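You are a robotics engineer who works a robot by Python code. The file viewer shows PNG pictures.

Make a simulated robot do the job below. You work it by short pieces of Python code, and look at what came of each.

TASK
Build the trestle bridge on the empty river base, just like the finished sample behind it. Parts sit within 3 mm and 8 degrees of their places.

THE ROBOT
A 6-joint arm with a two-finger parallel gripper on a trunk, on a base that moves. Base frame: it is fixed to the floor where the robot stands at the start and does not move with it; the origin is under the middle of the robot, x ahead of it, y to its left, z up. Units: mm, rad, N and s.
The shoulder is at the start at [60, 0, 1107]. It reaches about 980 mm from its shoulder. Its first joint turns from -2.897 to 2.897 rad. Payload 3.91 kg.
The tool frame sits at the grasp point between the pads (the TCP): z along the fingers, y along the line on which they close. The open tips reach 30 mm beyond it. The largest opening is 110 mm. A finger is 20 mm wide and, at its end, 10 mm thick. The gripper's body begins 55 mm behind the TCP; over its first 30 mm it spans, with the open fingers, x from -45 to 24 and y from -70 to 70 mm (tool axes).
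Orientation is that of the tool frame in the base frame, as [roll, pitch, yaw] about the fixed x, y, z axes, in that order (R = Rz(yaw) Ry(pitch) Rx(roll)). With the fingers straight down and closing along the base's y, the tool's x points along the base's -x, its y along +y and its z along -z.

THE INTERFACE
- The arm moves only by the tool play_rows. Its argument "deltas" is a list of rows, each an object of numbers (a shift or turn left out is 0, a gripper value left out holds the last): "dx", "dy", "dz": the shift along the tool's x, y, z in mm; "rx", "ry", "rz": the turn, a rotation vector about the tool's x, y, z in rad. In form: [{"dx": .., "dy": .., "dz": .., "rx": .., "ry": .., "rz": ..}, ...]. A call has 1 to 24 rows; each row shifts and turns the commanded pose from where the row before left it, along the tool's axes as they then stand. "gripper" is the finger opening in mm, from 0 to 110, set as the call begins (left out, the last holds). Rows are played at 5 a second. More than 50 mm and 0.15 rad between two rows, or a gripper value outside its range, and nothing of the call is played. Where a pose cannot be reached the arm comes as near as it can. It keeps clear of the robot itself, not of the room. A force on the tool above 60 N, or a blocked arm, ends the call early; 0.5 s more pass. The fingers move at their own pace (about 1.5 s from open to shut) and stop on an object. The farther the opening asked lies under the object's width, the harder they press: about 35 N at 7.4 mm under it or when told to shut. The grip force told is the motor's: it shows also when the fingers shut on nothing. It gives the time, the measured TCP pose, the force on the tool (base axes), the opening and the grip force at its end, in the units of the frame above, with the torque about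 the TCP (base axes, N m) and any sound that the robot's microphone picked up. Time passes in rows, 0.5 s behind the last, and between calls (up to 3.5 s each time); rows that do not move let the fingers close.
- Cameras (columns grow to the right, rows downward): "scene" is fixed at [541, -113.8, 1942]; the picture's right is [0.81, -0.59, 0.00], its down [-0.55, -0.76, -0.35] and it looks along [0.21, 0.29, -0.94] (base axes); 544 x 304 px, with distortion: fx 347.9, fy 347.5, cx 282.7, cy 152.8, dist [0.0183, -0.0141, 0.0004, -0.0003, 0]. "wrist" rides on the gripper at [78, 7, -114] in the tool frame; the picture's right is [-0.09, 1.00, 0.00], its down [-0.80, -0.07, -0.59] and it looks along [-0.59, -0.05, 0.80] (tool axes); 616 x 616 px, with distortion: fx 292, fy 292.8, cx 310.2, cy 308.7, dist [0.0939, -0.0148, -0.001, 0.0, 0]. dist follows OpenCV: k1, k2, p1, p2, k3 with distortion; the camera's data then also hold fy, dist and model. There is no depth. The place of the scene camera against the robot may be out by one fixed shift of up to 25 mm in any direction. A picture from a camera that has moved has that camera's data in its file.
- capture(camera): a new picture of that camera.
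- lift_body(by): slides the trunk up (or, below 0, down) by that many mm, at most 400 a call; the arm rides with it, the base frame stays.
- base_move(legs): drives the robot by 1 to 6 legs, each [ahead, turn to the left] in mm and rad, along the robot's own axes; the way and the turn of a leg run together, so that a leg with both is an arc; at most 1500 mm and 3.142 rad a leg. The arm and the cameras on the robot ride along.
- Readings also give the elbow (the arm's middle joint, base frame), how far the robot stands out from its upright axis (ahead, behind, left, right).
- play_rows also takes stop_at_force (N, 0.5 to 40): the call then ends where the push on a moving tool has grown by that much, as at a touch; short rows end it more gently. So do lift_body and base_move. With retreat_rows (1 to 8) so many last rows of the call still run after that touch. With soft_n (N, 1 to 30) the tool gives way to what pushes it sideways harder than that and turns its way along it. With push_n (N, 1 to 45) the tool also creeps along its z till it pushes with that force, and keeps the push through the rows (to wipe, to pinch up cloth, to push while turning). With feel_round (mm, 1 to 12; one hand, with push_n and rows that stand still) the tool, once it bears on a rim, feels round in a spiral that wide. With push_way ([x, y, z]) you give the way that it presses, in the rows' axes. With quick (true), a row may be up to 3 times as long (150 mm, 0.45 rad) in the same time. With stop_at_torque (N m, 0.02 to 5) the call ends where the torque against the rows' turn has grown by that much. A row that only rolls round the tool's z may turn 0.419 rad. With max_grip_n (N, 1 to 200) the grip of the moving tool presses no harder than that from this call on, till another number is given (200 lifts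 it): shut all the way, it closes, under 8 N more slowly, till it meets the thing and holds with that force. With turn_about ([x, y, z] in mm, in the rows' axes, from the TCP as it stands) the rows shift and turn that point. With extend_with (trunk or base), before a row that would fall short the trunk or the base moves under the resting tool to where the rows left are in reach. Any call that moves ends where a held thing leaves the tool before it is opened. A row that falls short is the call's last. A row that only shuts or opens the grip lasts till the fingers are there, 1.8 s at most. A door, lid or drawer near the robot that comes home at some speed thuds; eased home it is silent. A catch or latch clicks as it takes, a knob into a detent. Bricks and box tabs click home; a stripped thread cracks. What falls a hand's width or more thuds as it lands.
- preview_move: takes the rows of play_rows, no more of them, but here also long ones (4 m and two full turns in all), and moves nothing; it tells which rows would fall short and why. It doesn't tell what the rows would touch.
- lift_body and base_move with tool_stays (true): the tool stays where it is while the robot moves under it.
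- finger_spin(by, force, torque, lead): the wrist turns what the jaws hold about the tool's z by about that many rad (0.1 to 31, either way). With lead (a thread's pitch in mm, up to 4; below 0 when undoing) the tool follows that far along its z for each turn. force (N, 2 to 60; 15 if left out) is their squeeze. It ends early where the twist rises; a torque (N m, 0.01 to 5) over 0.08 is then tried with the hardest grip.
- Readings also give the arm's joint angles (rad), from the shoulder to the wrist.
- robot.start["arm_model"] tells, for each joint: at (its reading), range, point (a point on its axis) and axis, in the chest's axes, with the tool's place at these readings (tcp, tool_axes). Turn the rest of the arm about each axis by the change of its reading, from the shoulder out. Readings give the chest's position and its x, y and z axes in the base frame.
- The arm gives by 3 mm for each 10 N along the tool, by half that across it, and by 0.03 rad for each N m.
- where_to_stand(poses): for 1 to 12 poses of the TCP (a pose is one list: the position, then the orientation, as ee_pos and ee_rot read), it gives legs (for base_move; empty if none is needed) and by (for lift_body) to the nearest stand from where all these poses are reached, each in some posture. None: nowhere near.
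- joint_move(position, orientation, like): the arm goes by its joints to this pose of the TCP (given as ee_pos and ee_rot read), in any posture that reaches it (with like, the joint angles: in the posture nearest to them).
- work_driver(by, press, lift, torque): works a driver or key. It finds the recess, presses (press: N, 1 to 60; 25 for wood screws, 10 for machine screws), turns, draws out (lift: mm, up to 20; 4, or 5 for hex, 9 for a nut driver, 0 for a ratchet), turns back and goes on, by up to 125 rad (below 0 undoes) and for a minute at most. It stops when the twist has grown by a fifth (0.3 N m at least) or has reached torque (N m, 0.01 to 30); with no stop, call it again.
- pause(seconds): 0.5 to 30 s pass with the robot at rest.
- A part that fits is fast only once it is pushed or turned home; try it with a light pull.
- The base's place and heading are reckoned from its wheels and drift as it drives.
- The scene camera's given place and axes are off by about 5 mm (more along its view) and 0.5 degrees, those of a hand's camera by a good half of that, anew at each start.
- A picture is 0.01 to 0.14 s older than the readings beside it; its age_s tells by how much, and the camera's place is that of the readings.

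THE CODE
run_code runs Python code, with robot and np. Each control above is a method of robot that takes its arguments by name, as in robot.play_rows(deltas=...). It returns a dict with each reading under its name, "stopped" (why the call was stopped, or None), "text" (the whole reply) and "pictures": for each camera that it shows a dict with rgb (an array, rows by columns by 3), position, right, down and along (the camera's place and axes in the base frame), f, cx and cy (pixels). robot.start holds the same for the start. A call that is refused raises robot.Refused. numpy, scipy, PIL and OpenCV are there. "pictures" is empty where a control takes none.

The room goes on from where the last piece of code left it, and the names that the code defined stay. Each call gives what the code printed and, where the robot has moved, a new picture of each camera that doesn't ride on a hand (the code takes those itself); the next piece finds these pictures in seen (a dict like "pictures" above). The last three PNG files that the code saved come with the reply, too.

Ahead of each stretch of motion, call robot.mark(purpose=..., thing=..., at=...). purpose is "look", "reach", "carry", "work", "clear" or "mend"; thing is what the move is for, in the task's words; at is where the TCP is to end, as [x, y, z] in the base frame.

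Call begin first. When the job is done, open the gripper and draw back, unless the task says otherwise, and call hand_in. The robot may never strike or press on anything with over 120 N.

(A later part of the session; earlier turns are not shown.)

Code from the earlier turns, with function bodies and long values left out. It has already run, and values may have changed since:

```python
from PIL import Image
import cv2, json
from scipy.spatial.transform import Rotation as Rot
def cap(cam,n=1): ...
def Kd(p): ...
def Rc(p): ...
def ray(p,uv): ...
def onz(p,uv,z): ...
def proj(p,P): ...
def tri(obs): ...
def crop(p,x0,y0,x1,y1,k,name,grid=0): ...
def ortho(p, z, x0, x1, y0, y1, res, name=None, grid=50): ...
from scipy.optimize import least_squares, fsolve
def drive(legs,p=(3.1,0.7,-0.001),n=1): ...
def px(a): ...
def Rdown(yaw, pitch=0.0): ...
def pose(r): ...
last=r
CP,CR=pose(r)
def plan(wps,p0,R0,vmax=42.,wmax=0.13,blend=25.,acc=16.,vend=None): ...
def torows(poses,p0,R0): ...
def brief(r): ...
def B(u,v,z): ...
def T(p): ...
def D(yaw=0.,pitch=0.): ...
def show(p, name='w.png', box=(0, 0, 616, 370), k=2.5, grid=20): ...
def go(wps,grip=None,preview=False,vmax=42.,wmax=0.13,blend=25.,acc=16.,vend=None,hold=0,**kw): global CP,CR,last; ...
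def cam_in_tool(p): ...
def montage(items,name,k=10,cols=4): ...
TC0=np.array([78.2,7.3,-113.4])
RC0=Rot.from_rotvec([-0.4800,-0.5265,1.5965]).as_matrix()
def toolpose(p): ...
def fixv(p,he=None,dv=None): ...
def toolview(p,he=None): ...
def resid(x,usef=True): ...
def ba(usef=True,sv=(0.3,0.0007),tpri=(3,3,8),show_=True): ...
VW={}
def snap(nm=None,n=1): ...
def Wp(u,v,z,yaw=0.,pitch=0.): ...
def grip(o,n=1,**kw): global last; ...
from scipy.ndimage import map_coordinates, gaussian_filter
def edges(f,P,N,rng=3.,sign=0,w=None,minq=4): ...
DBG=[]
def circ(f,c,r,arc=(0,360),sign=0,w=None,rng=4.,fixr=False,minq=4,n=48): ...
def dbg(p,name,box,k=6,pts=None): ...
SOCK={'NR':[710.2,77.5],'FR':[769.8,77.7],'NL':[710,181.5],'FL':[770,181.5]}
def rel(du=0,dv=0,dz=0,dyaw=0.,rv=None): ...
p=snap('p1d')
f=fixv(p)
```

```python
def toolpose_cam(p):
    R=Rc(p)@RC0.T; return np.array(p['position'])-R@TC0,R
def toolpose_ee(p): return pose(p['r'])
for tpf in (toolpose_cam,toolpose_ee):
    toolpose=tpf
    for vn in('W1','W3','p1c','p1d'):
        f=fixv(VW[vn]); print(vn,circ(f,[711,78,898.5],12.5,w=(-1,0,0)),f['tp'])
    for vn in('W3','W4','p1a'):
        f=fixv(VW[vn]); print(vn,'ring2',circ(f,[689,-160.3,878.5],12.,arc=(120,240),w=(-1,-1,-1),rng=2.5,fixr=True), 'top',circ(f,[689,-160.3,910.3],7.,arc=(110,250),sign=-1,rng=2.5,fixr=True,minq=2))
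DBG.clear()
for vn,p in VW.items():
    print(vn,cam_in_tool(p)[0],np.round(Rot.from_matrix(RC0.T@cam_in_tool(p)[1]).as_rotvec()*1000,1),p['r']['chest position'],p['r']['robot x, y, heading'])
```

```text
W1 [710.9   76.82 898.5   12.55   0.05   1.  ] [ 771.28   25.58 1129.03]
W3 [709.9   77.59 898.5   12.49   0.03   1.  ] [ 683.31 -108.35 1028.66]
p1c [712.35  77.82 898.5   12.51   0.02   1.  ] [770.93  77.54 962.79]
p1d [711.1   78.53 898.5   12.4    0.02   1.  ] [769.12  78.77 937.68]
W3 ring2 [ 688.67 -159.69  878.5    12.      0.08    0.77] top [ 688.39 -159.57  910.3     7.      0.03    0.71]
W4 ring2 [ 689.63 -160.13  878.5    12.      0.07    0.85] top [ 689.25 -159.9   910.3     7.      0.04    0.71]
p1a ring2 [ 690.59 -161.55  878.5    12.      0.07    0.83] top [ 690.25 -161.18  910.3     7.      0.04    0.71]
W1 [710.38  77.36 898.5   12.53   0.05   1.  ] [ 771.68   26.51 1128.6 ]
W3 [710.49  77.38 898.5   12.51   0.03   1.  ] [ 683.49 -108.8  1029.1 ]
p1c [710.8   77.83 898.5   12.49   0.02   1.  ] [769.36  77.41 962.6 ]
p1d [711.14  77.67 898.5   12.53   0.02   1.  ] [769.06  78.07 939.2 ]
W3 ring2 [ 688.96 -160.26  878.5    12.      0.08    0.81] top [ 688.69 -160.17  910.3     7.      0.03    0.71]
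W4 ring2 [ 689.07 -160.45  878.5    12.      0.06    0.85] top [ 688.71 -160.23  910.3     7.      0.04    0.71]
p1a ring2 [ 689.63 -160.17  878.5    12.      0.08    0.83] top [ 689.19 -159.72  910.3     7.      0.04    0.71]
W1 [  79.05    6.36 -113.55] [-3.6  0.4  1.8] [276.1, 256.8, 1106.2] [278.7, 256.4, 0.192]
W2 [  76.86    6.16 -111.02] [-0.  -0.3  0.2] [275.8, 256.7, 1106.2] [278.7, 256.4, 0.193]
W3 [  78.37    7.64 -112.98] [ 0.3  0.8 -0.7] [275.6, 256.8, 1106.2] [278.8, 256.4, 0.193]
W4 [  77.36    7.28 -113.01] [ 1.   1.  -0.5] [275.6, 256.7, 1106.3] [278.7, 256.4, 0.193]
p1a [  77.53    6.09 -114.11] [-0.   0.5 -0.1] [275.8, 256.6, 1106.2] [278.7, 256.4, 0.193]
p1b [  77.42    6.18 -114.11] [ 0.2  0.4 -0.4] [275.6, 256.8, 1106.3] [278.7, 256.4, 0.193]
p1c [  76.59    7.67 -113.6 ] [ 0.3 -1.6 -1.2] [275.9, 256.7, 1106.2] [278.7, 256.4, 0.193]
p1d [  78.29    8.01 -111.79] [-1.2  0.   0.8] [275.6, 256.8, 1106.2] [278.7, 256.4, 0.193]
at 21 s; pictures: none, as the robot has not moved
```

```python
toolpose=toolpose_ee
CR=Rot.from_euler('xyz',[3.1414,0.004,-2.989]).as_matrix()
def go(wps,grip=None,pre=0,preview=False,vmax=42.,wmax=0.13,blend=25.,acc=16.,vend=None,hold=0,**kw):
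    global CP,CR,last
    ps=plan(wps,CP,CR,vmax,wmax,blend,acc,vend); ps=[(CP,CR)]*pre+ps+[ps[-1]]*hold
    if preview:
        print(len(ps),'rows'); st=max(1,int(np.ceil(len(ps)/23))); q=ps[::-1][::st][::-1]
        print(robot.preview_move(deltas=torows(q,CP,CR))['text']); return
    if grip is not None: kw['gripper']=float(grip)
    while ps:
        part,ps=ps[:24],ps[24:]
        last=robot.play_rows(deltas=torows(part,CP,CR),**kw)
        if last['stopped']:
            import re
            m=re.search(r'row (\d+)',last['stopped']); p,R=pose(last)
            if m and "row's line" in last['stopped']:
                i=int(m.group(1))-1; al=[(CP,CR)]+part
                while i>0 and np.linalg.norm(al[i+1][0]-al[i][0])<1e-6: i-=1
                a,b=al[i][0],al[i+1][0]; d=(b-a)/max(np.linalg.norm(b-a),1e-9)
                CP=a+d*((p-a)@d); CR=al[i+1][1]
            else: CP,CR=p,R
            break
        CP,CR=part[-1]
    brief(last); p,R=pose(last)
    print('    T',T(p),'err',T(p-CP),np.round(T(Rot.from_matrix(R@CR.T).as_rotvec()),4).tolist())
    return last
def brief(r):
    print('t',r['clock'],'F(T)',T(r['wrist_force']),'Tq',r['wrist_torque'],'open',r['opening'],'grip',r['grasp_force'],'stop',(r['stopped'] or '')[:70])
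    extra=[l for l in r['text'].split('\n') if not any(l.startswith(s) for s in('clock','ee_','wrist_','opening','grasp_f','joint','elbow','trunk tr','robot x','stands','chest','stopped in'))]
    if extra: print('   ',extra)
def snap(nm=None,n=1):
    p=cap('wrist',n); p['r']=last
    if nm: VW[nm]=p
    return p
def here(): return T(CP)
def sync():
    global CP,CR
    CP,CR=pose(last)
u,v,z=here()
robot.mark(purpose='reach',thing='second pile',at=B(689,-160.2,924.5).tolist())
go([Wp(u,v,990),Wp(755,35,1015),Wp(700,-125,1015),Wp(689,-160.2,975),Wp(689,-160.2,924.5)],grip=32,pre=1,blend=20,vend=9,hold=1)
p=snap('p2a'); show(p,'a.png',(230,200,380,345),6,10)
```

```text
t 24.7 F(T) [-0.32  0.56  0.1 ] Tq [0.01, -0.02, 0.01] open 31.6 grip 0.0 stop 
    T [ 688.63 -159.84  924.  ] err [-0.37  0.36 -0.5 ] [-0.0066, -0.003, 0.0046]
at 25 s; pictures: scene, a.png
```

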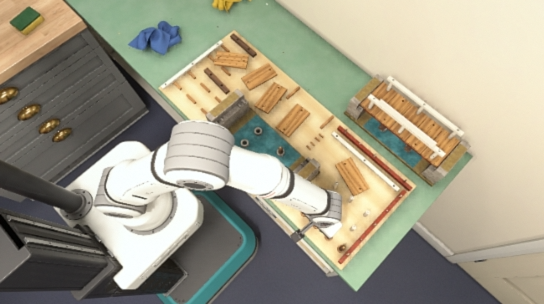

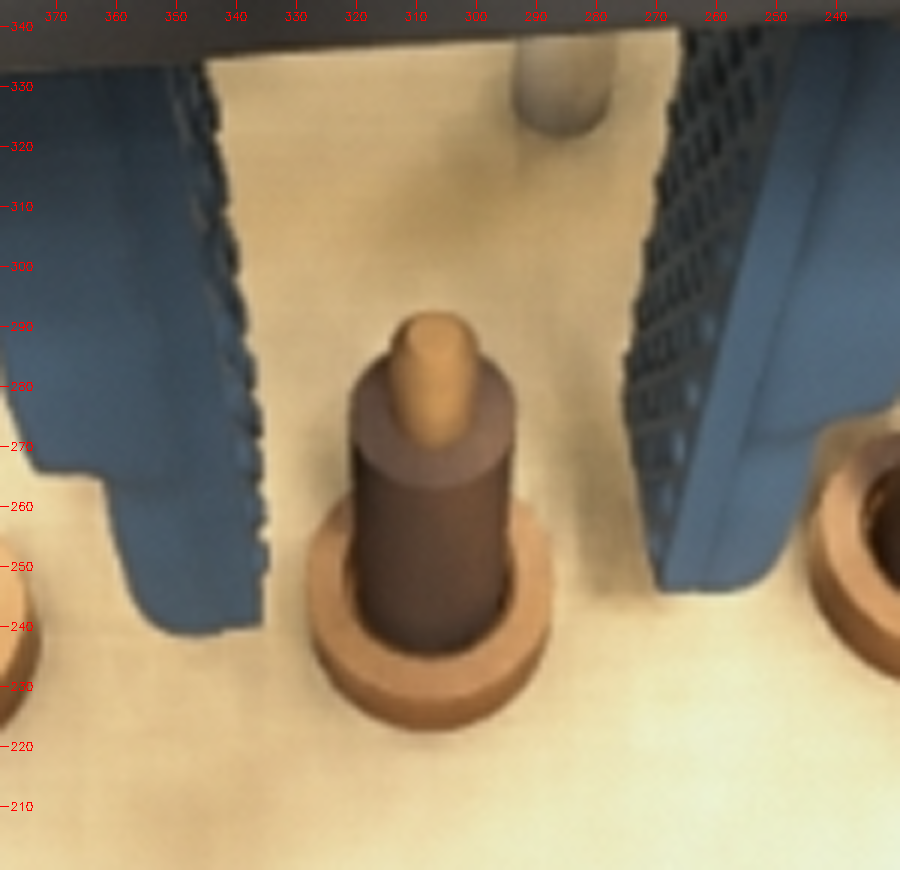

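```python
p=VW['p2a']; print(cam_in_tool(p)[0],np.round(Rot.from_matrix(RC0.T@cam_in_tool(p)[1]).as_rotvec()*1000,1))
print(last['text'])
f=fixv(p); print('ring2',circ(f,[689,-160.3,878.5],12.,arc=(120,240),w=(-1,-1,-1),rng=2.5,fixr=True), 'top',circ(f,[689,-160.3,910.3],7.,arc=(110,250),sign=-1,rng=2.5,fixr=True,minq=2))
for vn,p in VW.items(): print(vn,p['r']['ee_rot'],p['r']['joint angles'])
```

```text
[  78.06    4.42 -112.57] [0.2 2.5 3.3]
clock: 24.7
ee_pos: [705.2, -49.5, 924.0]
ee_rot: [-3.135, 0.003, -2.979]
wrist_force: [-0.4, 0.5, 0.1]
wrist_torque: [0.01, -0.02, 0.01]
opening: 31.6
grasp_force: 0.0
joint angles: [0.902, 0.59, 0.0, 1.972, -0.003, 0.574, -0.871]
elbow: [525.4, 104.4, 1416.1]
joints allow a turn about the tool's z of: [3.84, -2.094]
trunk travel left (down, up): [-532.0, 78.0]
robot x, y, heading: [278.7, 256.4, 0.193]
stands out: [421.0, 260.0, 270.0, 443.0]
chest position: [275.6, 256.8, 1106.2]
chest axes: [[0.9818, 0.19, 0.0], [-0.19, 0.9818, 0.0], [0.0, 0.0, 1.0]]
ring2 [ 689.53 -158.29  878.5    12.      0.05    1.  ] top [ 689.2  -158.19  910.3     7.      0.04    0.94]
W1 [-3.141, -0.002, -2.95] [0.468, 0.166, 0.0, 1.955, 0.0, 1.019, -0.468]
W2 [-3.138, 0.623, -3.061] [0.635, 0.614, 0.0, 1.559, 0.646, 0.499, -1.023]
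W3 [-3.141, 0.006, -2.989] [0.834, 0.321, 0.0, 2.054, 0.003, 0.763, -0.799]
W4 [3.141, 0.004, -2.989] [0.838, 0.436, 0.0, 2.094, 0.003, 0.607, -0.803]
p1a [3.141, 0.004, -2.989] [0.831, 0.527, 0.0, 2.1, 0.003, 0.511, -0.798]
p1b [3.141, 0.004, -2.989] [0.831, 0.529, 0.0, 2.098, 0.003, 0.511, -0.798]
p1c [3.141, 0.004, -2.989] [0.36, 0.398, 0.0, 2.185, 0.0, 0.557, -0.323]
p1d [-3.139, 0.006, -2.989] [0.358, 0.449, 0.0, 2.197, -0.003, 0.49, -0.318]
p2a [-3.135, 0.003, -2.979] [0.902, 0.59, 0.0, 1.972, -0.003, 0.574, -0.871]
at 25 s; pictures: none, as the robot has not moved
```

```python
go([rel(0,1.5,0)],grip=7,hold=3)
u,v,z=here()
robot.mark(purpose='carry',thing='second pile into the far left socket',at=B(769,182,938).tolist())
go([Wp(u,v,990),Wp(700,-100,1040),Wp(740,25,1040),Wp(769,181.7,1000),Wp(769,181.7,961)],blend=20,vend=10,hold=1)
def pile_meas(nm,sock,zg):
    p=snap(nm); f=fixv(p); tp=f['tp']; DBG.clear()
    s=circ(f,list(sock)+[898.5],12.5,arc=(75,285),w=(-1,0,0),fixr=True)
    ft=circ(f,list(tp[:2]+[1,0])+[tp[2]-(zg-871)],7,arc=(125,235),w=(-1,0.5,0.5),fixr=True)
    tt=circ(f,list(tp[:2]+[1,0])+[tp[2]-(zg-910.1)],7,arc=(125,235),sign=-1,fixr=True,minq=2)
    print('tp',tp,'\nsock',s,'\nfoot',ft,'\ntop',tt,'\nshift',s[:2]-ft[:2]); dbg(p,'a.png',(250,190,370,310),6); return s[:2]-ft[:2]
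d=pile_meas('p2c',(770.5,182),924.2); show(VW['p2c'],'b.png')
```

```text
t 25.9 F(T) [ 0.25 -0.34  0.3 ] Tq [0.0, -0.01, -0.02] open 12.5 grip 20.8 stop 
    ['mean force: [-0.2, -0.66, 0.59]']
    T [ 687.79 -160.01  925.2 ] err [-1.21 -1.31  0.7 ] [-0.0066, -0.003, 0.0046]
t 29.3 F(T) [-0.41 -0.04 -0.2 ] Tq [0.02, 0.01, -0.02] open 12.5 grip 20.6 stop 
    T [767.79 183.18 958.7 ] err [-1.21  1.48 -2.3 ] [0.0016, -0.003, 0.0006]
tp [767.79 183.18 958.7 ] 
sock [768.83 183.11 898.5   12.5    0.04   0.98] 
foot [768.58 183.22 905.5    7.     0.08   1.  ] 
top [768.09 183.48 944.6    7.     0.06   0.94] 
shift [ 0.25 -0.11]
at 29 s; pictures: scene, a.png, b.png
```

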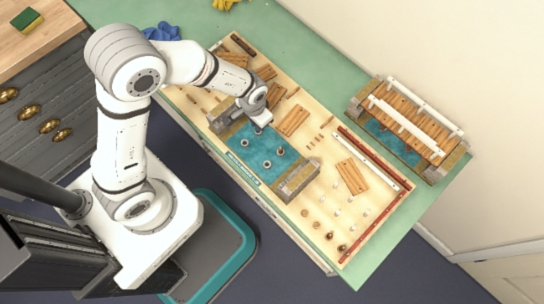

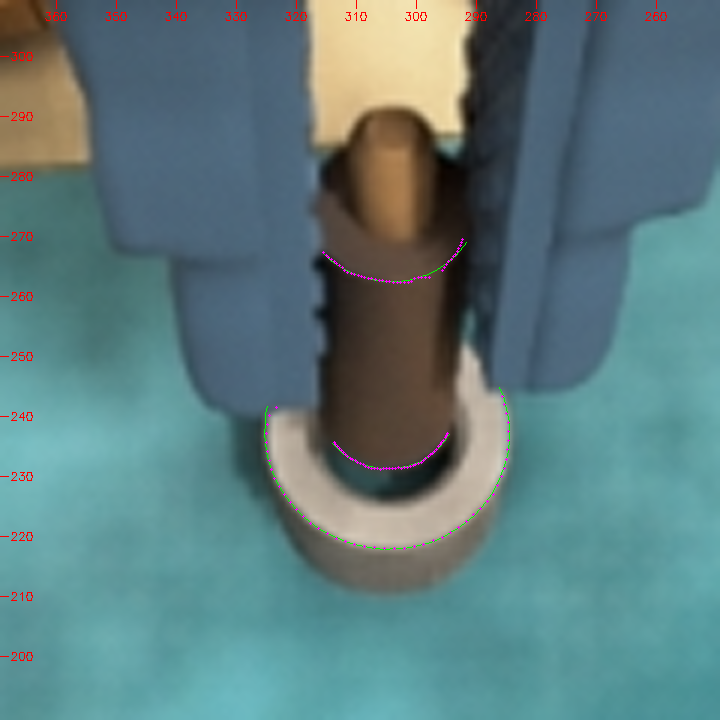

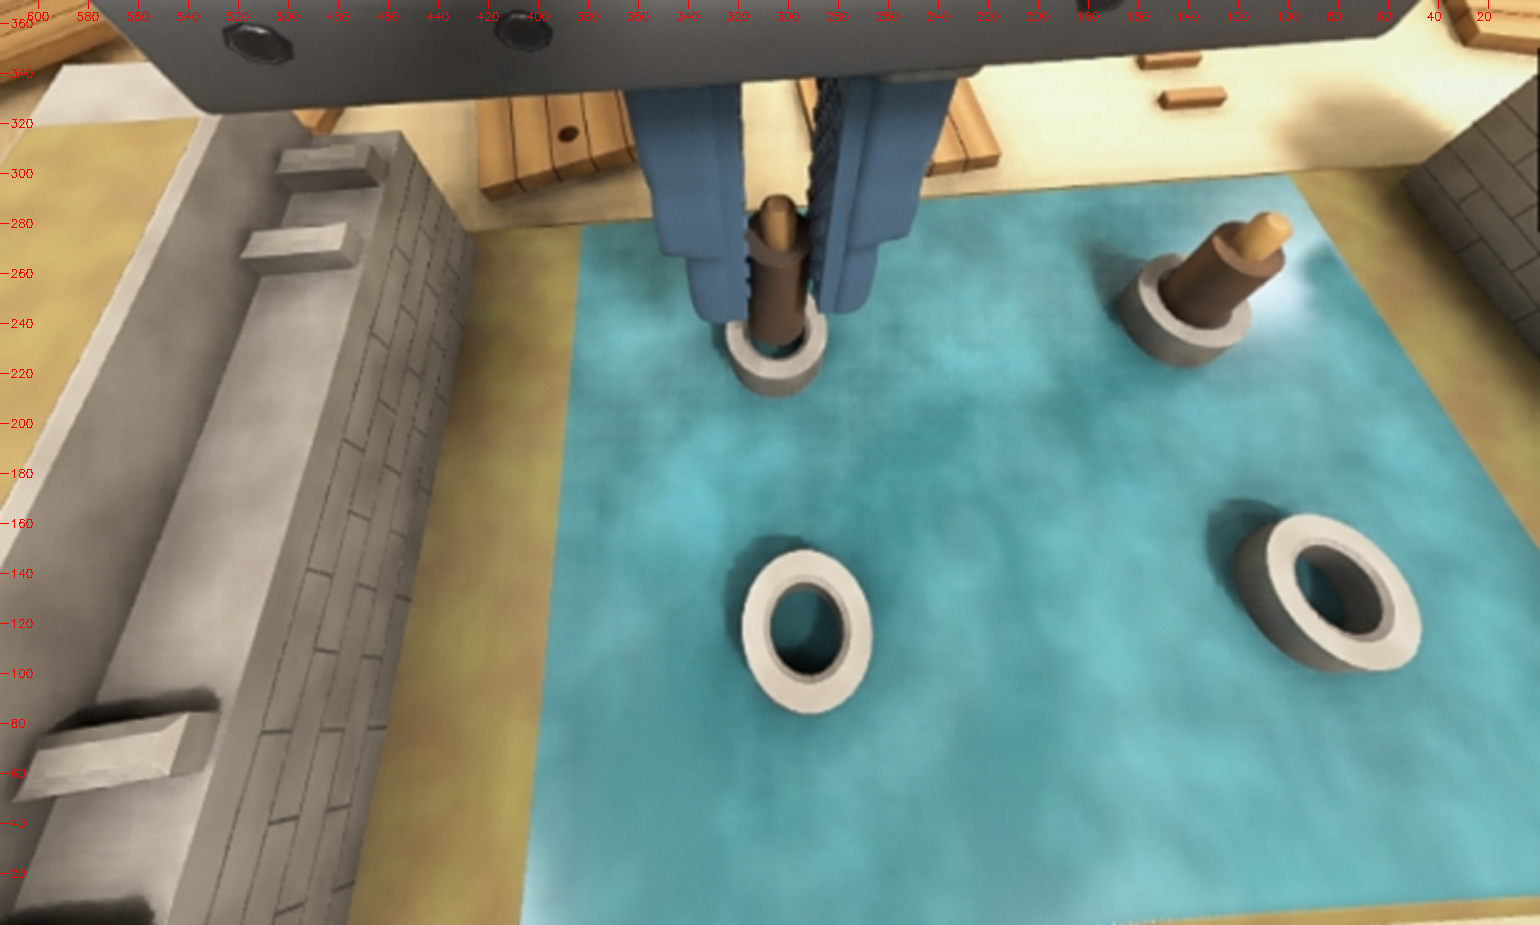

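```python
def snap(nm=None,n=1):
    p=cap('wrist',n); p['r']=last; p['cmd']=(CP.copy(),CR.copy())
    if nm: VW[nm]=p
    return p
VW['p2c']['cmd']=(CP.copy(),CR.copy())
def toolpose(p):
    a,A=toolpose_ee(p); b,Bm=toolpose_cam(p)
    U,_,Vt=np.linalg.svd(A+Bm); R=U@Vt; q=(a+b)/2
    if 'cmd' in p and np.linalg.norm(p['cmd'][0]-q)<4: q=0.6*q+0.4*p['cmd'][0]
    return q,R
SOCK={'NR':[710.5,77.6,898.5],'FR':[770.5,77.85,898.5],'NL':[710.05,181.6,898.5],'FL':[770.05,181.85,898.5]}
def pnp(p,obs,sp=0.8,sr=0.0015,su=0.12,quiet=False):
    def fn(dv):
        f=fixv(p,None,dv); return np.r_[np.concatenate([(proj(f,X)-uv)/su for X,uv in obs]),dv[:3]/sp,dv[3:]/sr]
    so=least_squares(fn,np.zeros(6),x_scale=[1,1,1,.002,.002,.002])
    if not quiet: print('loc',so.x*[1,1,1,1e3,1e3,1e3],'res px',so.fun[:-6]*su)
    p['dv']=so.x; return fixv(p,None,so.x)
def FV(p): 
    if isinstance(p,str): p=VW[p]
    return fixv(p,None,p.get('dv'))
def loc_sock(p,arcs):
    f=fixv(p); obs=[]
    for nm,arc in arcs.items():
        c=circ(f,SOCK[nm],12.5,arc=arc,w=(-1,0,0),fixr=arc!=(0,360),rng=5)
        if c is not None and c[4]<0.15: obs.append((np.array(SOCK[nm]),proj(f,c[:3])))
        else: print('bad',nm,c)
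    return pnp(p,obs)
def pile_meas(p,sock,zg,arcs):
    DBG.clear(); f=loc_sock(p,arcs); tp=f['tp']; s=np.array(SOCK[sock])
    ft=circ(f,list(tp[:2]+[1,0])+[tp[2]-(zg-871)],7,arc=(125,235),w=(-1,0.5,0.5),fixr=True)
    tt=circ(f,list(tp[:2]+[1,0])+[tp[2]-(zg-910.1)],7,arc=(125,235),sign=-1,fixr=True,minq=2)
    print('tp',tp,'cmd',here(),'\nfoot',ft,'\ntop',tt,'\nshift',s[:2]-ft[:2]); dbg(p,'a.png',(250,190,370,310),6); return s[:2]-ft[:2]
d=pile_meas(VW['p2c'],'FL',924.5,{'NR':(0,360),'NL':(0,360),'FL':(75,285)})
```

```text
loc [-0.11 -0.41  0.86 -0.26  0.16 -0.37] res px [-0.01 -0.02 -0.01  0.01  0.03  0.01]
tp [768.46 181.98 960.18] cmd [769.  181.7 961. ] 
foot [769.35 182.01 906.68   7.     0.08   1.  ] 
top [768.92 182.27 945.78   7.     0.06   0.94] 
shift [ 0.7  -0.16]
at 29 s; pictures: a.png
```

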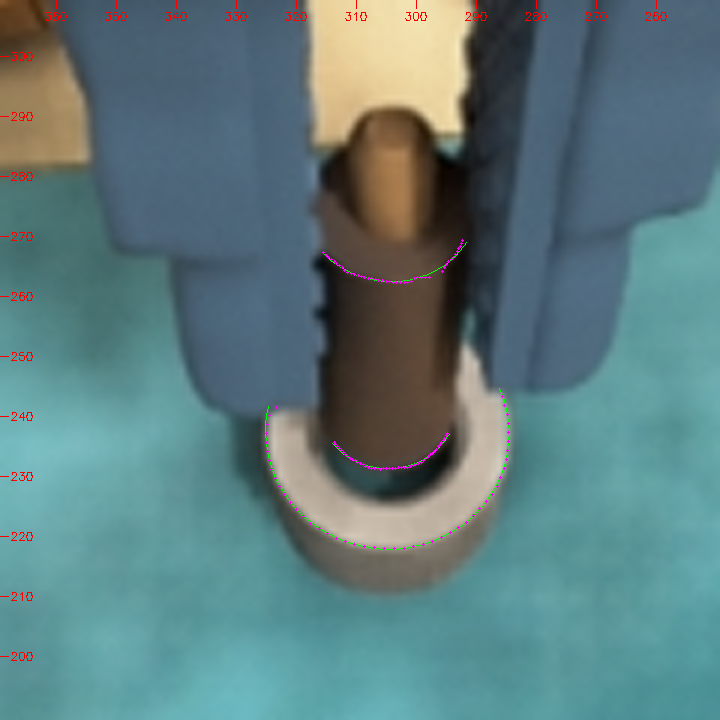

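```python
go([rel(d[0],d[1],-4),rel(d[0],d[1],-25.5)],vmax=5,blend=2,acc=5,stop_at_force=7,hold=1)
p=snap('p2d'); show(p,'a.png',(250,190,380,320),5,10)
```

```text
t 31.2 F(T) [ 0.18 -0.13  2.  ] Tq [-0.01, -0.04, -0.02] open 12.5 grip 20.5 stop stopped in row 7: the force on the tool changed by as much as was aske
    T [768.36 182.98 937.9 ] err [-1.34  1.44  0.  ] [-0.0016, -0.009, 0.0036]
at 31 s; pictures: scene, a.png
```

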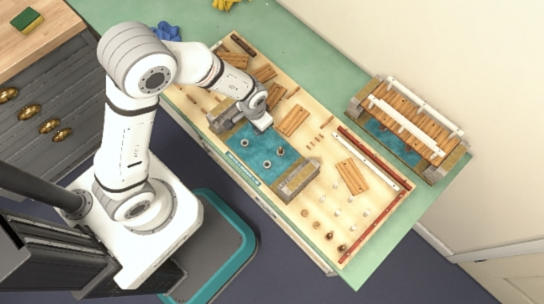

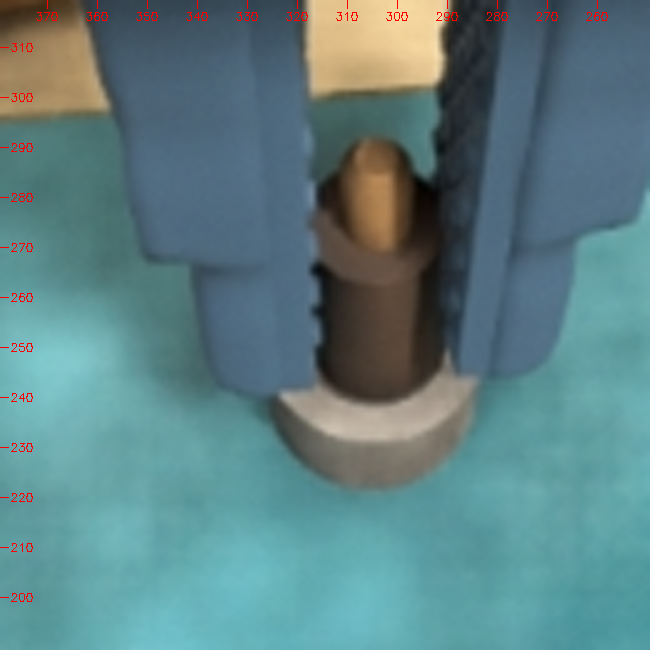

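```python
u,v,z=here()
robot.mark(purpose='reach',thing='third pile',at=B(689.4,-209.8,924.5).tolist())
go([Wp(u,v,990),Wp(750,60,1015),Wp(700,-150,1015),Wp(689.2,-209.6,975),Wp(689.2,-209.6,924.5)],grip=30,pre=1,blend=20,vend=9,hold=1)
def pile_pre(nm):
    p=snap(nm); f=fixv(p); DBG.clear()
    t=circ(f,list(f['tp'][:2])+[910.1],7.,arc=(100,260),sign=-1,rng=5,fixr=True,minq=2) if 0 else None
    yaw=np.degrees(np.arctan2(-f['tR'][1,0],-f['tR'][0,0]))
    t=circ(f,list(f['tp'][:2])+[878.5],12.,arc=(110+yaw,250+yaw),w=(-1,-1,-1),rng=5,fixr=True,minq=2)
    print('tp',f['tp'],'ring',t,'off',t[:2]-f['tp'][:2]); dbg(p,'a.png',(240,200,370,320),5); return t[:2]-f['tp'][:2]
d=pile_pre('p3a')
```

```text
t 35.2 F(T) [ 0.07 -0.21 -0.8 ] Tq [0.0, 0.03, -0.02] open 29.5 grip 0.0 stop 
    T [ 690.82 -209.    924.4 ] err [ 1.62  0.6  -0.1 ] [-0.0016, -0.009, 0.0036]
tp [ 689.85 -209.59  924.66] ring [ 688.56 -210.52  878.5    12.      0.06    0.94] off [-1.29 -0.93]
at 35 s; pictures: scene, a.png
```

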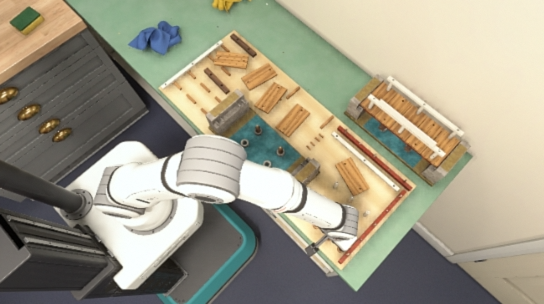

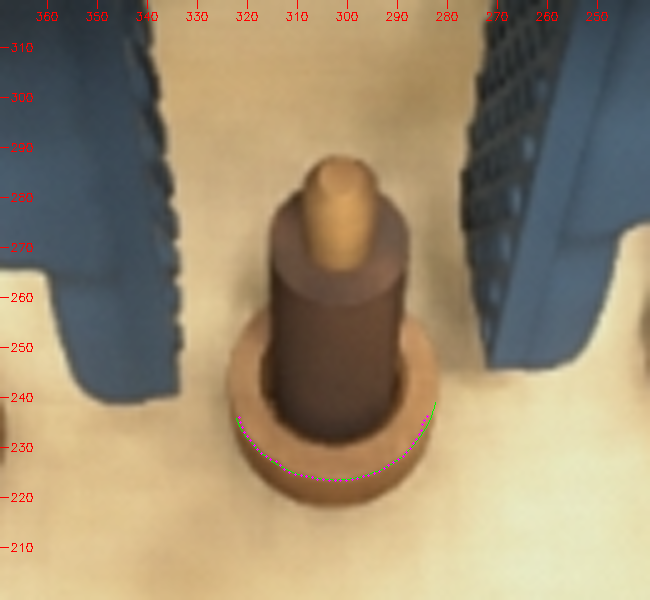

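```python
go([rel(-0.5,-0.9,0)],grip=7,hold=3)
u,v,z=here()
robot.mark(purpose='carry',thing='third pile into the near left socket',at=B(710.5,181.6,938).tolist())
go([Wp(u,v,990),Wp(695,-110,1040),Wp(700,25,1040),Wp(710.8,181.5,1005),Wp(710.8,181.5,961)],blend=20,vend=10,hold=1)
p=snap('p3c'); show(p,'b.png')
d=pile_meas(p,'NL',924.5,{'NR':(0,360),'NL':(75,285)})
```

```text
t 36.6 F(T) [0.03 0.81 0.7 ] Tq [0.0, -0.02, -0.02] open 12.6 grip 21.2 stop 
    ['mean force: [0.03, -0.05, 0.22]']
    T [ 689.36 -209.88  925.4 ] err [0.66 0.62 0.9 ] [-0.0016, -0.009, 0.0036]
t 40.4 F(T) [-0.3   0.05  0.2 ] Tq [-0.03, 0.04, 0.01] open 12.5 grip 20.8 stop 
    T [709.88 181.36 961.2 ] err [-0.92 -0.14  0.2 ] [-0.0016, -0.009, 0.0036]
loc [-0.42 -0.74  0.34 -0.26  0.09 -0.22] res px [-0.01 -0.    0.    0.  ]
tp [710.03 180.5  961.53] cmd [710.8 181.5 961. ] 
foot [709.37 180.69 908.03   7.     0.04   1.  ] 
top [708.93 180.69 947.13   7.     0.03   0.98] 
shift [0.68 0.91]
at 40 s; pictures: scene, b.png, a.png
```

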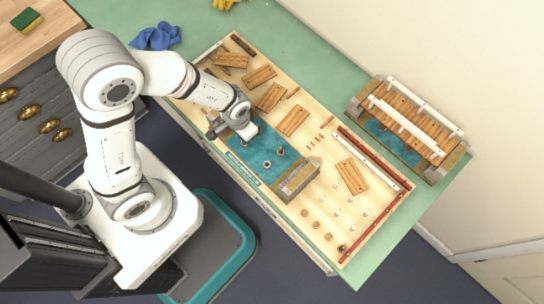

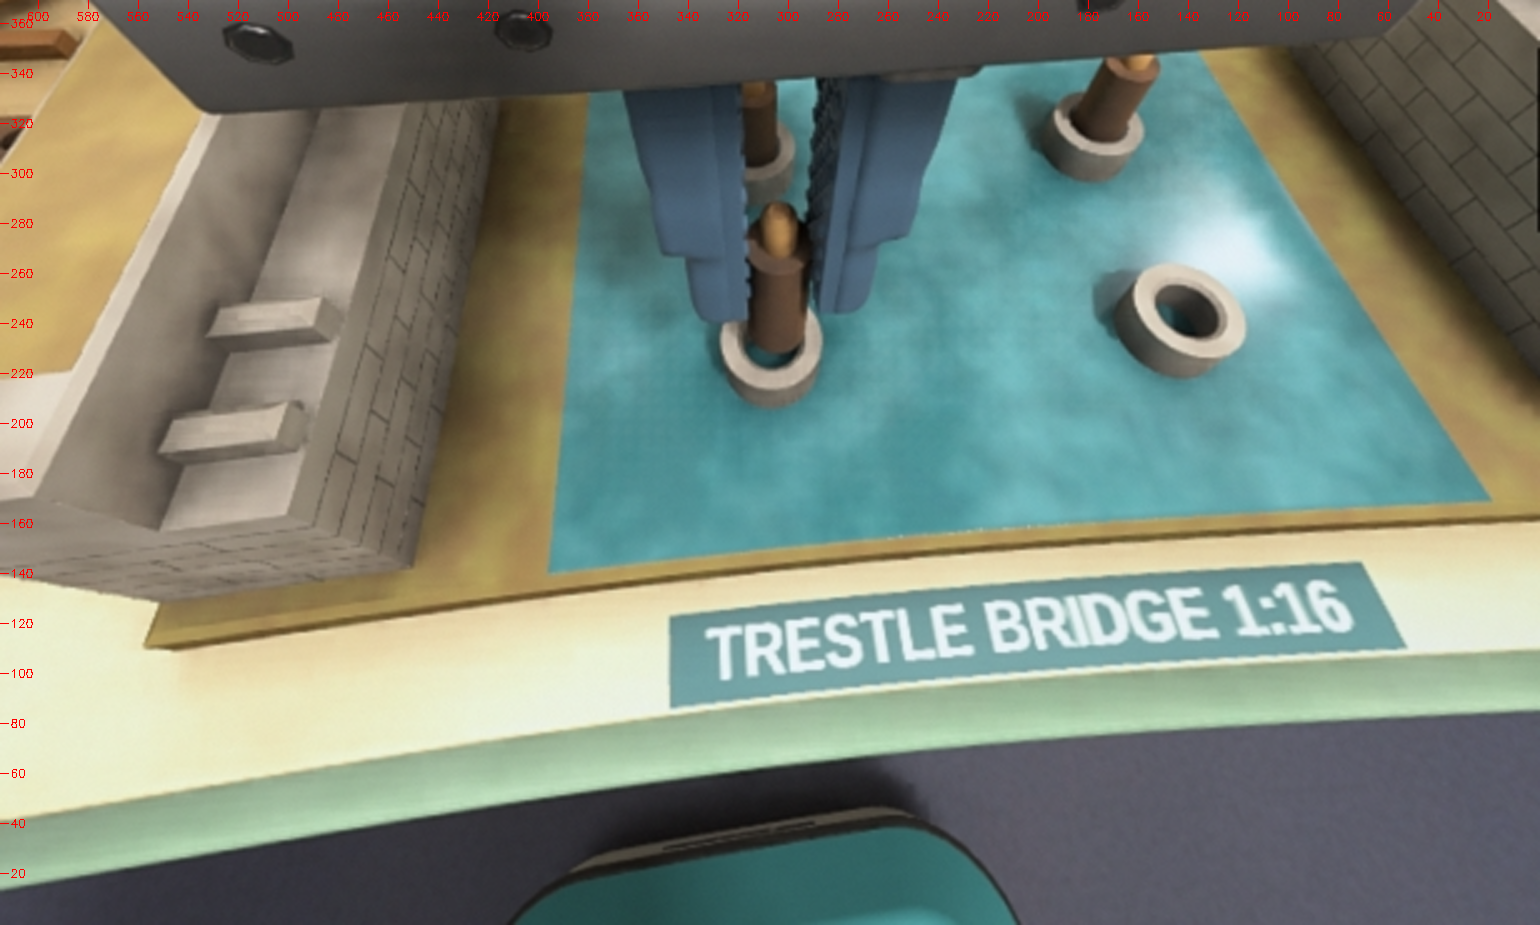

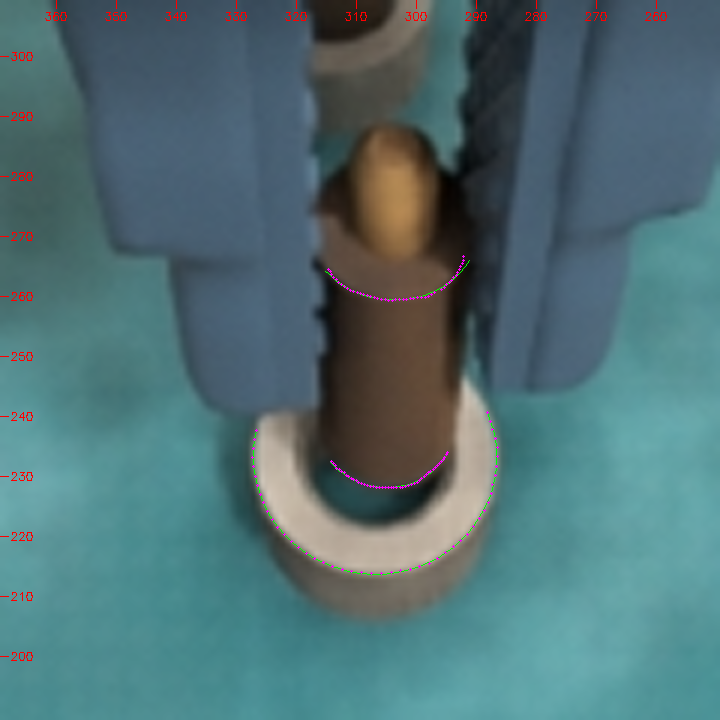

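```python
go([rel(d[0],d[1],-4),rel(d[0],d[1],-25.5)],vmax=5,blend=2,acc=5,stop_at_force=7,hold=1)
p=snap('p3d'); show(p,'a.png',(250,190,380,320),5,10)
```

```text
t 42.3 F(T) [-0.08  0.11  0.7 ] Tq [-0.01, -0.02, 0.01] open 12.5 grip 20.8 stop stopped in row 7: the force on the tool changed by as much as was aske
    T [711.01 182.1  939.9 ] err [-0.47 -0.31  0.  ] [-0.0066, -0.012, 0.0036]
at 42 s; pictures: scene, a.png
```

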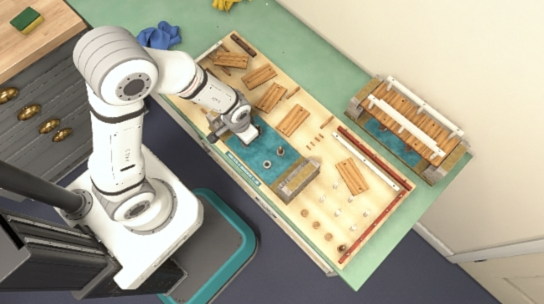

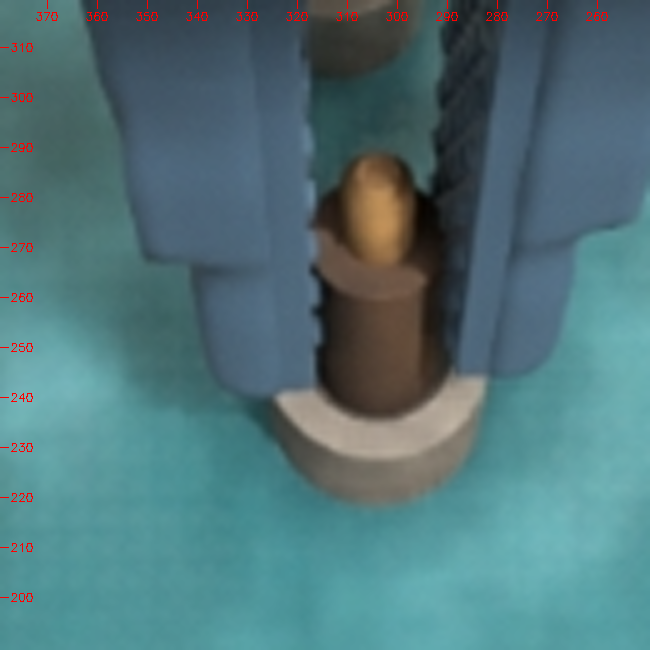

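```python
def rs():
    global CR
    CR=pose(last)[1]
rs(); u,v,z=here()
robot.mark(purpose='reach',thing='fourth pile',at=B(689,-260,924.5).tolist())
Y=np.pi/2
go([Wp(u,v,990),Wp(705,80,1015,0.3),Wp(690,-190,1015,Y-0.2),Wp(687,-258,995,Y),Wp(687,-258,965,Y)],grip=32,pre=1,blend=20,vend=12,hold=1)
p=snap('p4h'); show(p,'b.png')
```

```text
t 46.5 F(T) [0.75 0.89 0.3 ] Tq [-0.02, 0.04, 0.01] open 31.5 grip 0.1 stop 
    T [ 685.97 -259.77  963.6 ] err [-1.03 -1.77 -1.4 ] [0.002, 0.0016, 0.0008]
at 47 s; pictures: scene, b.png
```

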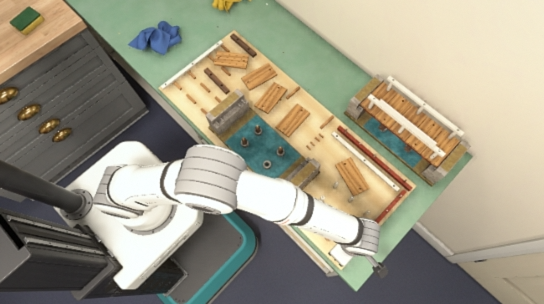

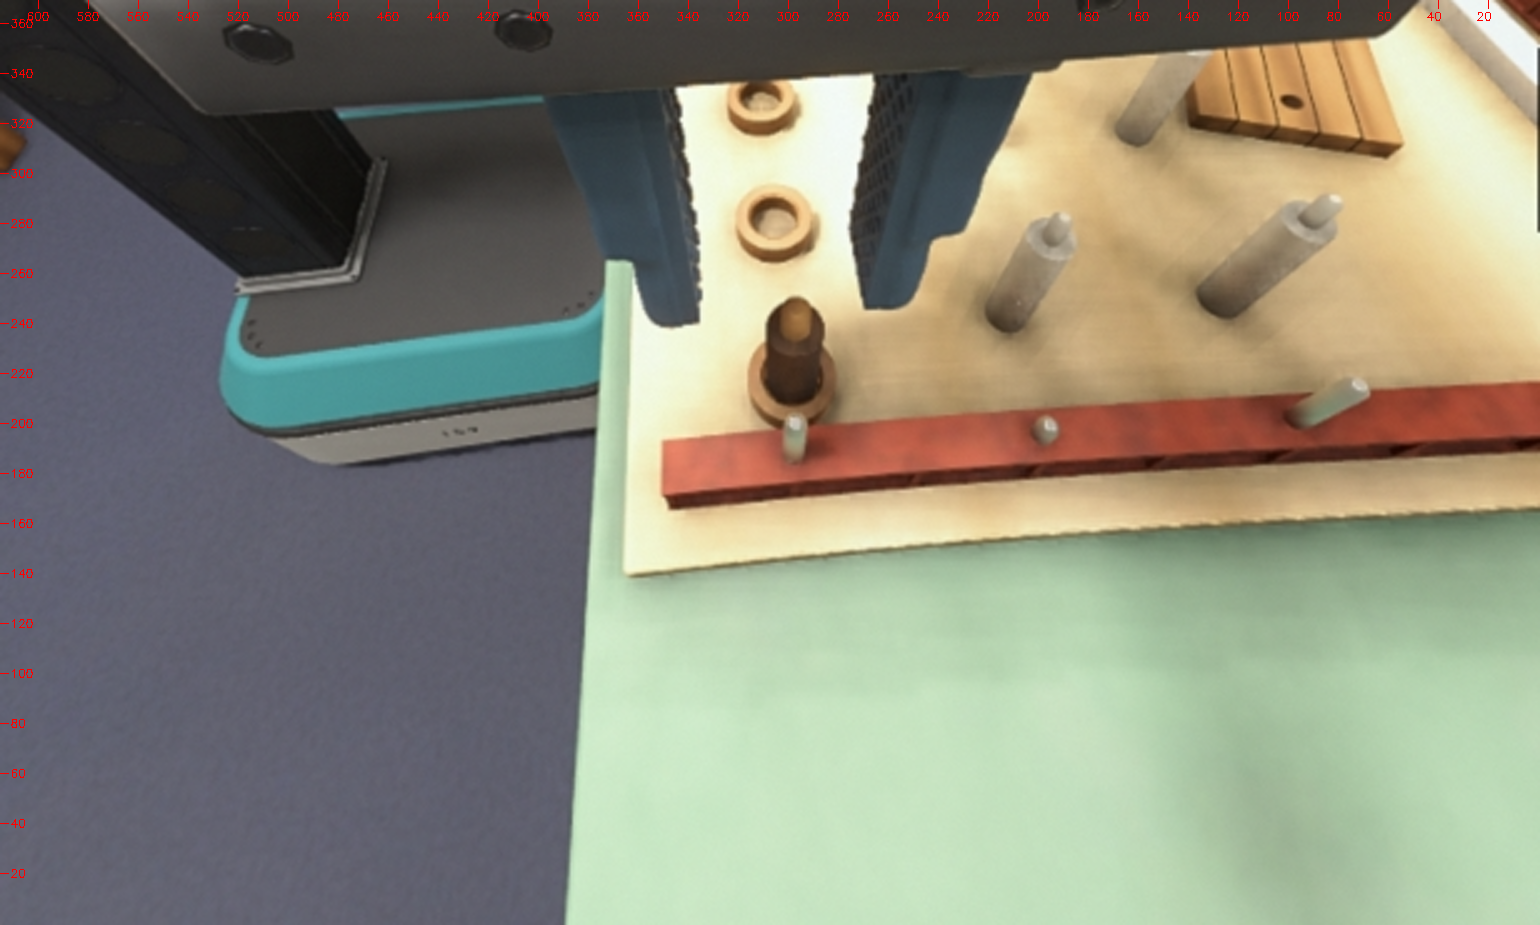

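```python
p=VW['p4h']; f=fixv(p); DBG.clear(); print(f['tp'])
for uv in [(310.6,329),(305.3,281),(298.6,219)]:
    c=onz(f,uv,878.5); print(c,circ(f,c,12,arc=(190,350) if uv[1]>250 else (170,370),sign=1 if uv[1]>250 else 0,fixr=True,rng=3))
print('top',circ(f,onz(f,(297,238),910.1),7,arc=(200,340),sign=-1,fixr=True,minq=2))
dbg(p,'a.png',(270,170,360,345),6)
for vn in ('W3','W4'):
    f=fixv(VW[vn]); 
    for v in (-110.3,-160.2,-210,-260): print(vn,circ(f,[689,v,910.1],7.,arc=(110,250),sign=-1,rng=3,fixr=True,minq=2),circ(f,[689,v,878.5],12.,arc=(120,240),w=(-1,-1,-1),rng=2.5,fixr=True))
DBG.clear()
```

```text
[ 686.63 -258.86  963.99]
[ 690.85 -163.22  878.5 ] [ 690.27 -166.72  878.5    12.      0.11    0.94]
[ 690.92 -212.41  878.5 ] [ 690.47 -214.84  878.5    12.      0.06    0.83]
[ 690.89 -260.97  878.5 ] [ 690.82 -260.59  878.5    12.      0.11    0.83]
top [ 690.82 -260.86  910.1     7.      0.14    0.83]
W3 [ 688.23 -110.2   910.1     7.      0.04    0.92] [ 688.59 -110.2   878.5    12.      0.15    1.  ]
W3 [ 688.6  -159.92  910.1     7.      0.03    0.71] [ 688.82 -159.97  878.5    12.      0.08    0.81]
W3 [ 688.92 -209.79  910.1     7.      0.12    0.71] [ 688.93 -210.17  878.5    12.      0.05    0.69]
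W3 [ 688.73 -259.82  910.1     7.      0.07    0.9 ] [ 689.17 -260.42  878.5    12.      0.1     0.94]
W4 [ 688.81 -110.17  910.1     7.      0.04    0.92] [ 688.99 -110.22  878.5    12.      0.1     1.  ]
W4 [ 689.06 -160.13  910.1     7.      0.04    0.71] [ 689.35 -160.29  878.5    12.      0.06    0.85]
W4 [ 689.4  -210.11  910.1     7.      0.05    0.62] [ 689.65 -210.41  878.5    12.      0.13    0.81]
W4 [ 689.51 -260.07  910.1     7.      0.06    0.77] [ 689.83 -260.89  878.5    12.      0.09    0.92]
at 47 s; pictures: a.png
```

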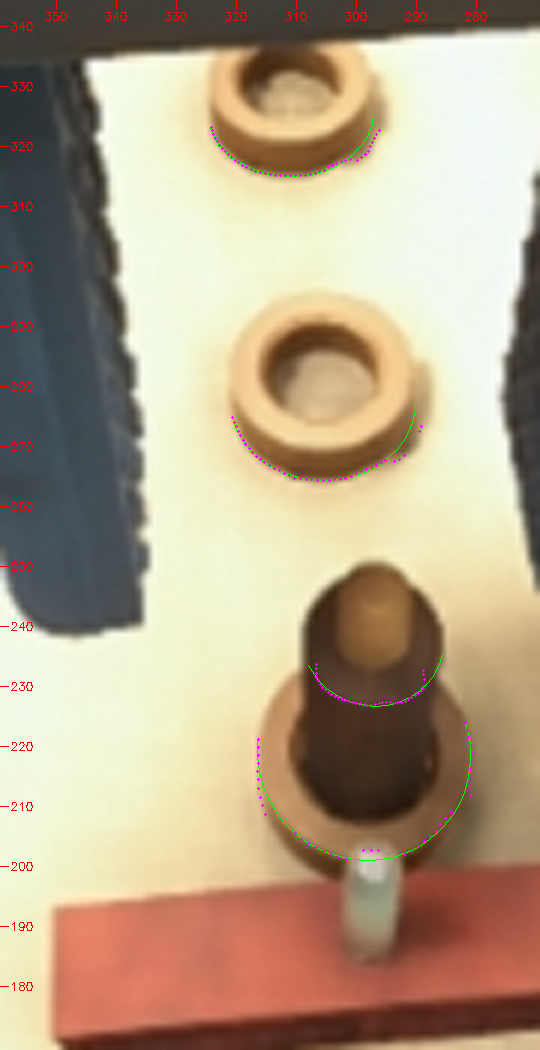

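```python
go([Wp(690.6,-259.4,950,Y),Wp(690.6,-259.4,925,Y)],blend=8,acc=10,hold=1)
p=snap('p4a'); show(p,'c.png',(240,200,370,320),5,10)
assert np.linalg.norm(last['wrist_force'])<3
grip(7)
u,v,z=here()
robot.mark(purpose='carry',thing='fourth pile into the near right socket',at=B(710.5,77.6,938).tolist())
go([Wp(u,v,990,Y),Wp(695,-150,1040,Y),Wp(705,20,1040,Y),Wp(711.3,78.3,1005,Y),Wp(711.3,78.3,962,Y)],blend=20,vend=10,hold=1)
p=snap('p4c'); show(p,'b.png')
```

```text
t 47.7 F(T) [ 0.48 -0.18  0.2 ] Tq [0.0, 0.0, 0.01] open 31.5 grip 0.1 stop 
    T [ 688.39 -257.93  923.7 ] err [-2.21  1.47 -1.3 ] [0.005, 0.0006, 0.0008]
t 49.0 F(T) [ 1.31 -1.32  0.4 ] Tq [-0.04, -0.08, 0.0] open 12.9 grip 21.3 stop 
    ['mean force: [0.69, -0.44, 0.09]']
t 52.6 F(T) [-0.66  0.31  1.2 ] Tq [0.0, -0.01, -0.02] open 12.9 grip 20.8 stop 
    T [707.4   79.38 959.8 ] err [-3.9   1.08 -2.2 ] [0.002, 0.0006, 0.0028]
at 53 s; pictures: scene, c.png, b.png
```

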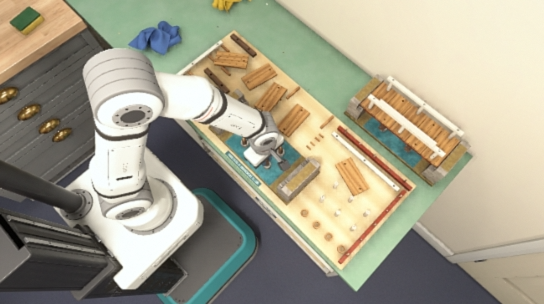

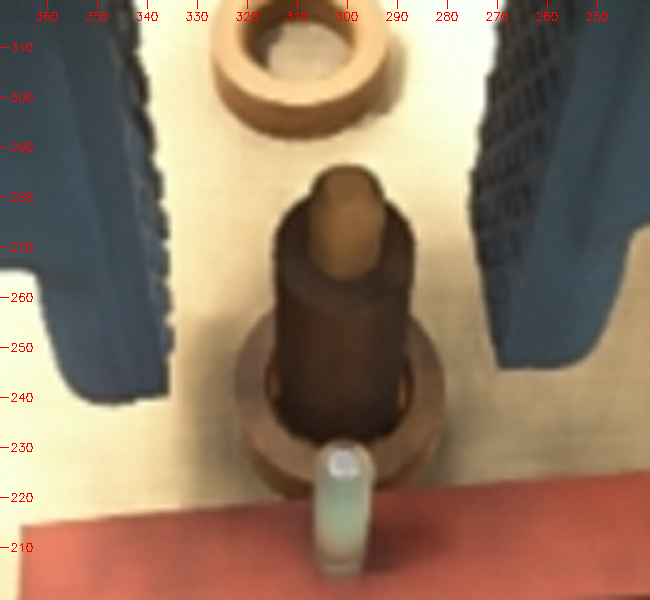

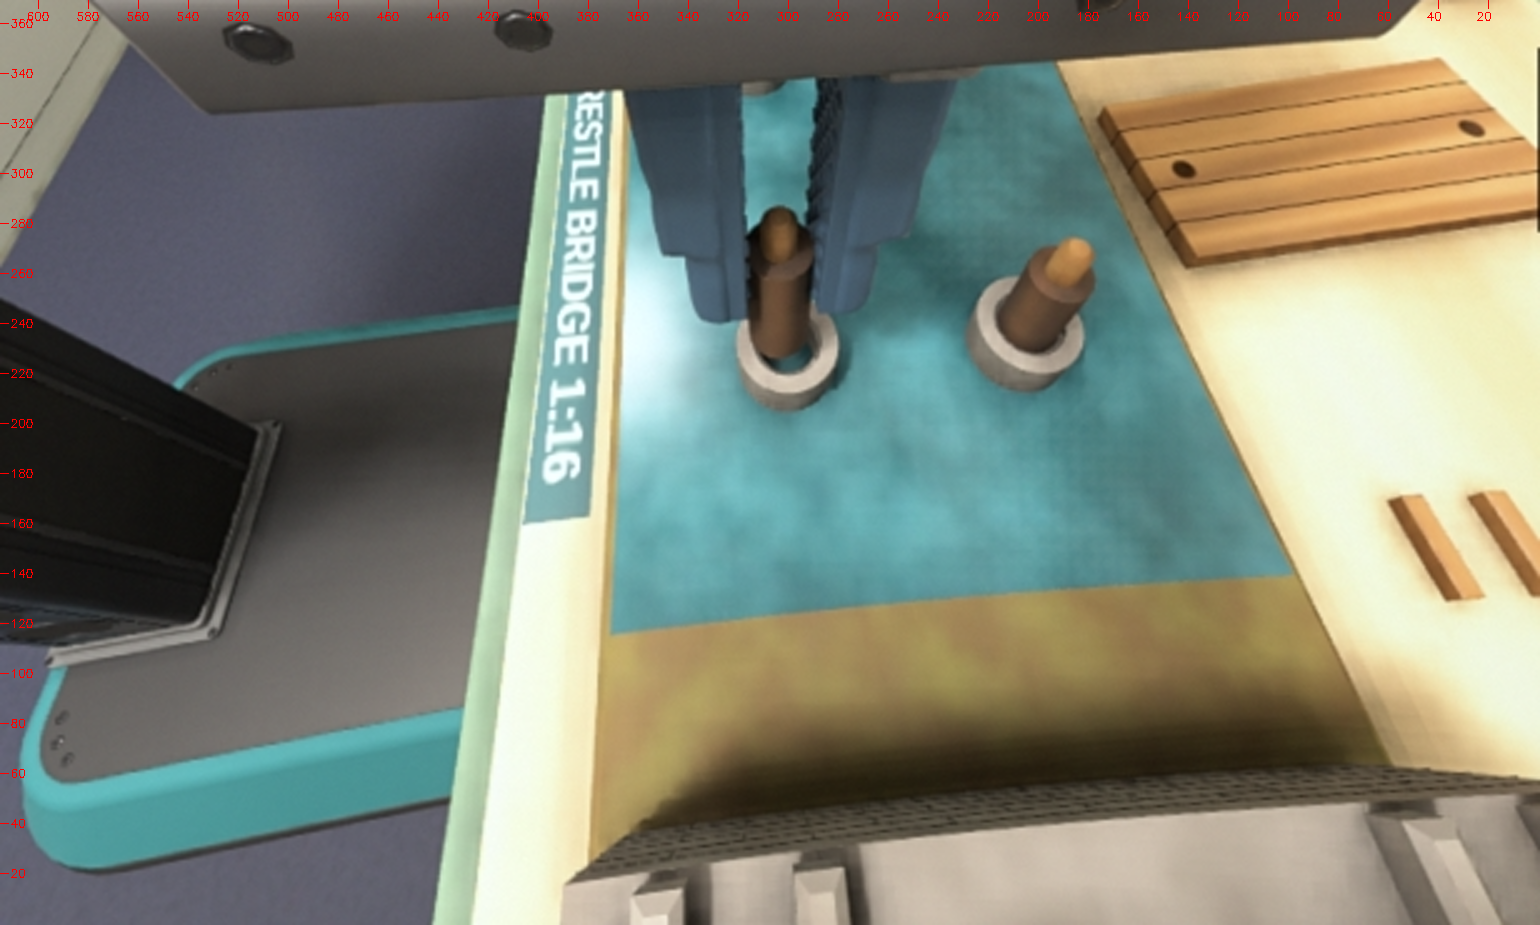

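```python
def toolpose(p):
    a,A=toolpose_ee(p); b,Bm=toolpose_cam(p)
    U,_,Vt=np.linalg.svd(A+Bm); return (a+b)/2,U@Vt
def pile_meas(p,sock,zg,arcs,y=0):
    DBG.clear(); f=loc_sock(p,arcs); tp=f['tp']; s=np.array(SOCK[sock])
    ft=circ(f,list(tp[:2])+[tp[2]-(zg-871)],7,arc=(125+y,235+y),w=(-1,0.5,0.5),fixr=True,rng=6)
    tt=circ(f,list(tp[:2])+[tp[2]-(zg-910.1)],7,arc=(125+y,235+y),sign=-1,fixr=True,minq=2,rng=6)
    print('tp',tp,'cmd',here(),'\nfoot',ft,'\ntop',tt,'\nshift',s[:2]-ft[:2]); dbg(p,'a.png',(170,190,350,310),6); return s[:2]-ft[:2]
d=pile_meas(VW['p4c'],'NR',924.0,{'NR':(165,375),'FR':(130,330)},90)
```

```text
loc [-0.51  0.91  0.32  0.2   0.39 -0.68] res px [ 0.01  0.06 -0.   -0.05]
tp [708.03  79.42 960.45] cmd [711.3  78.3 962. ] 
foot [708.93  64.91 907.45   7.     0.18   1.  ] 
top [707.58  76.74 946.55   7.     0.08   0.98] 
shift [ 1.57 12.69]
at 53 s; pictures: a.png
```

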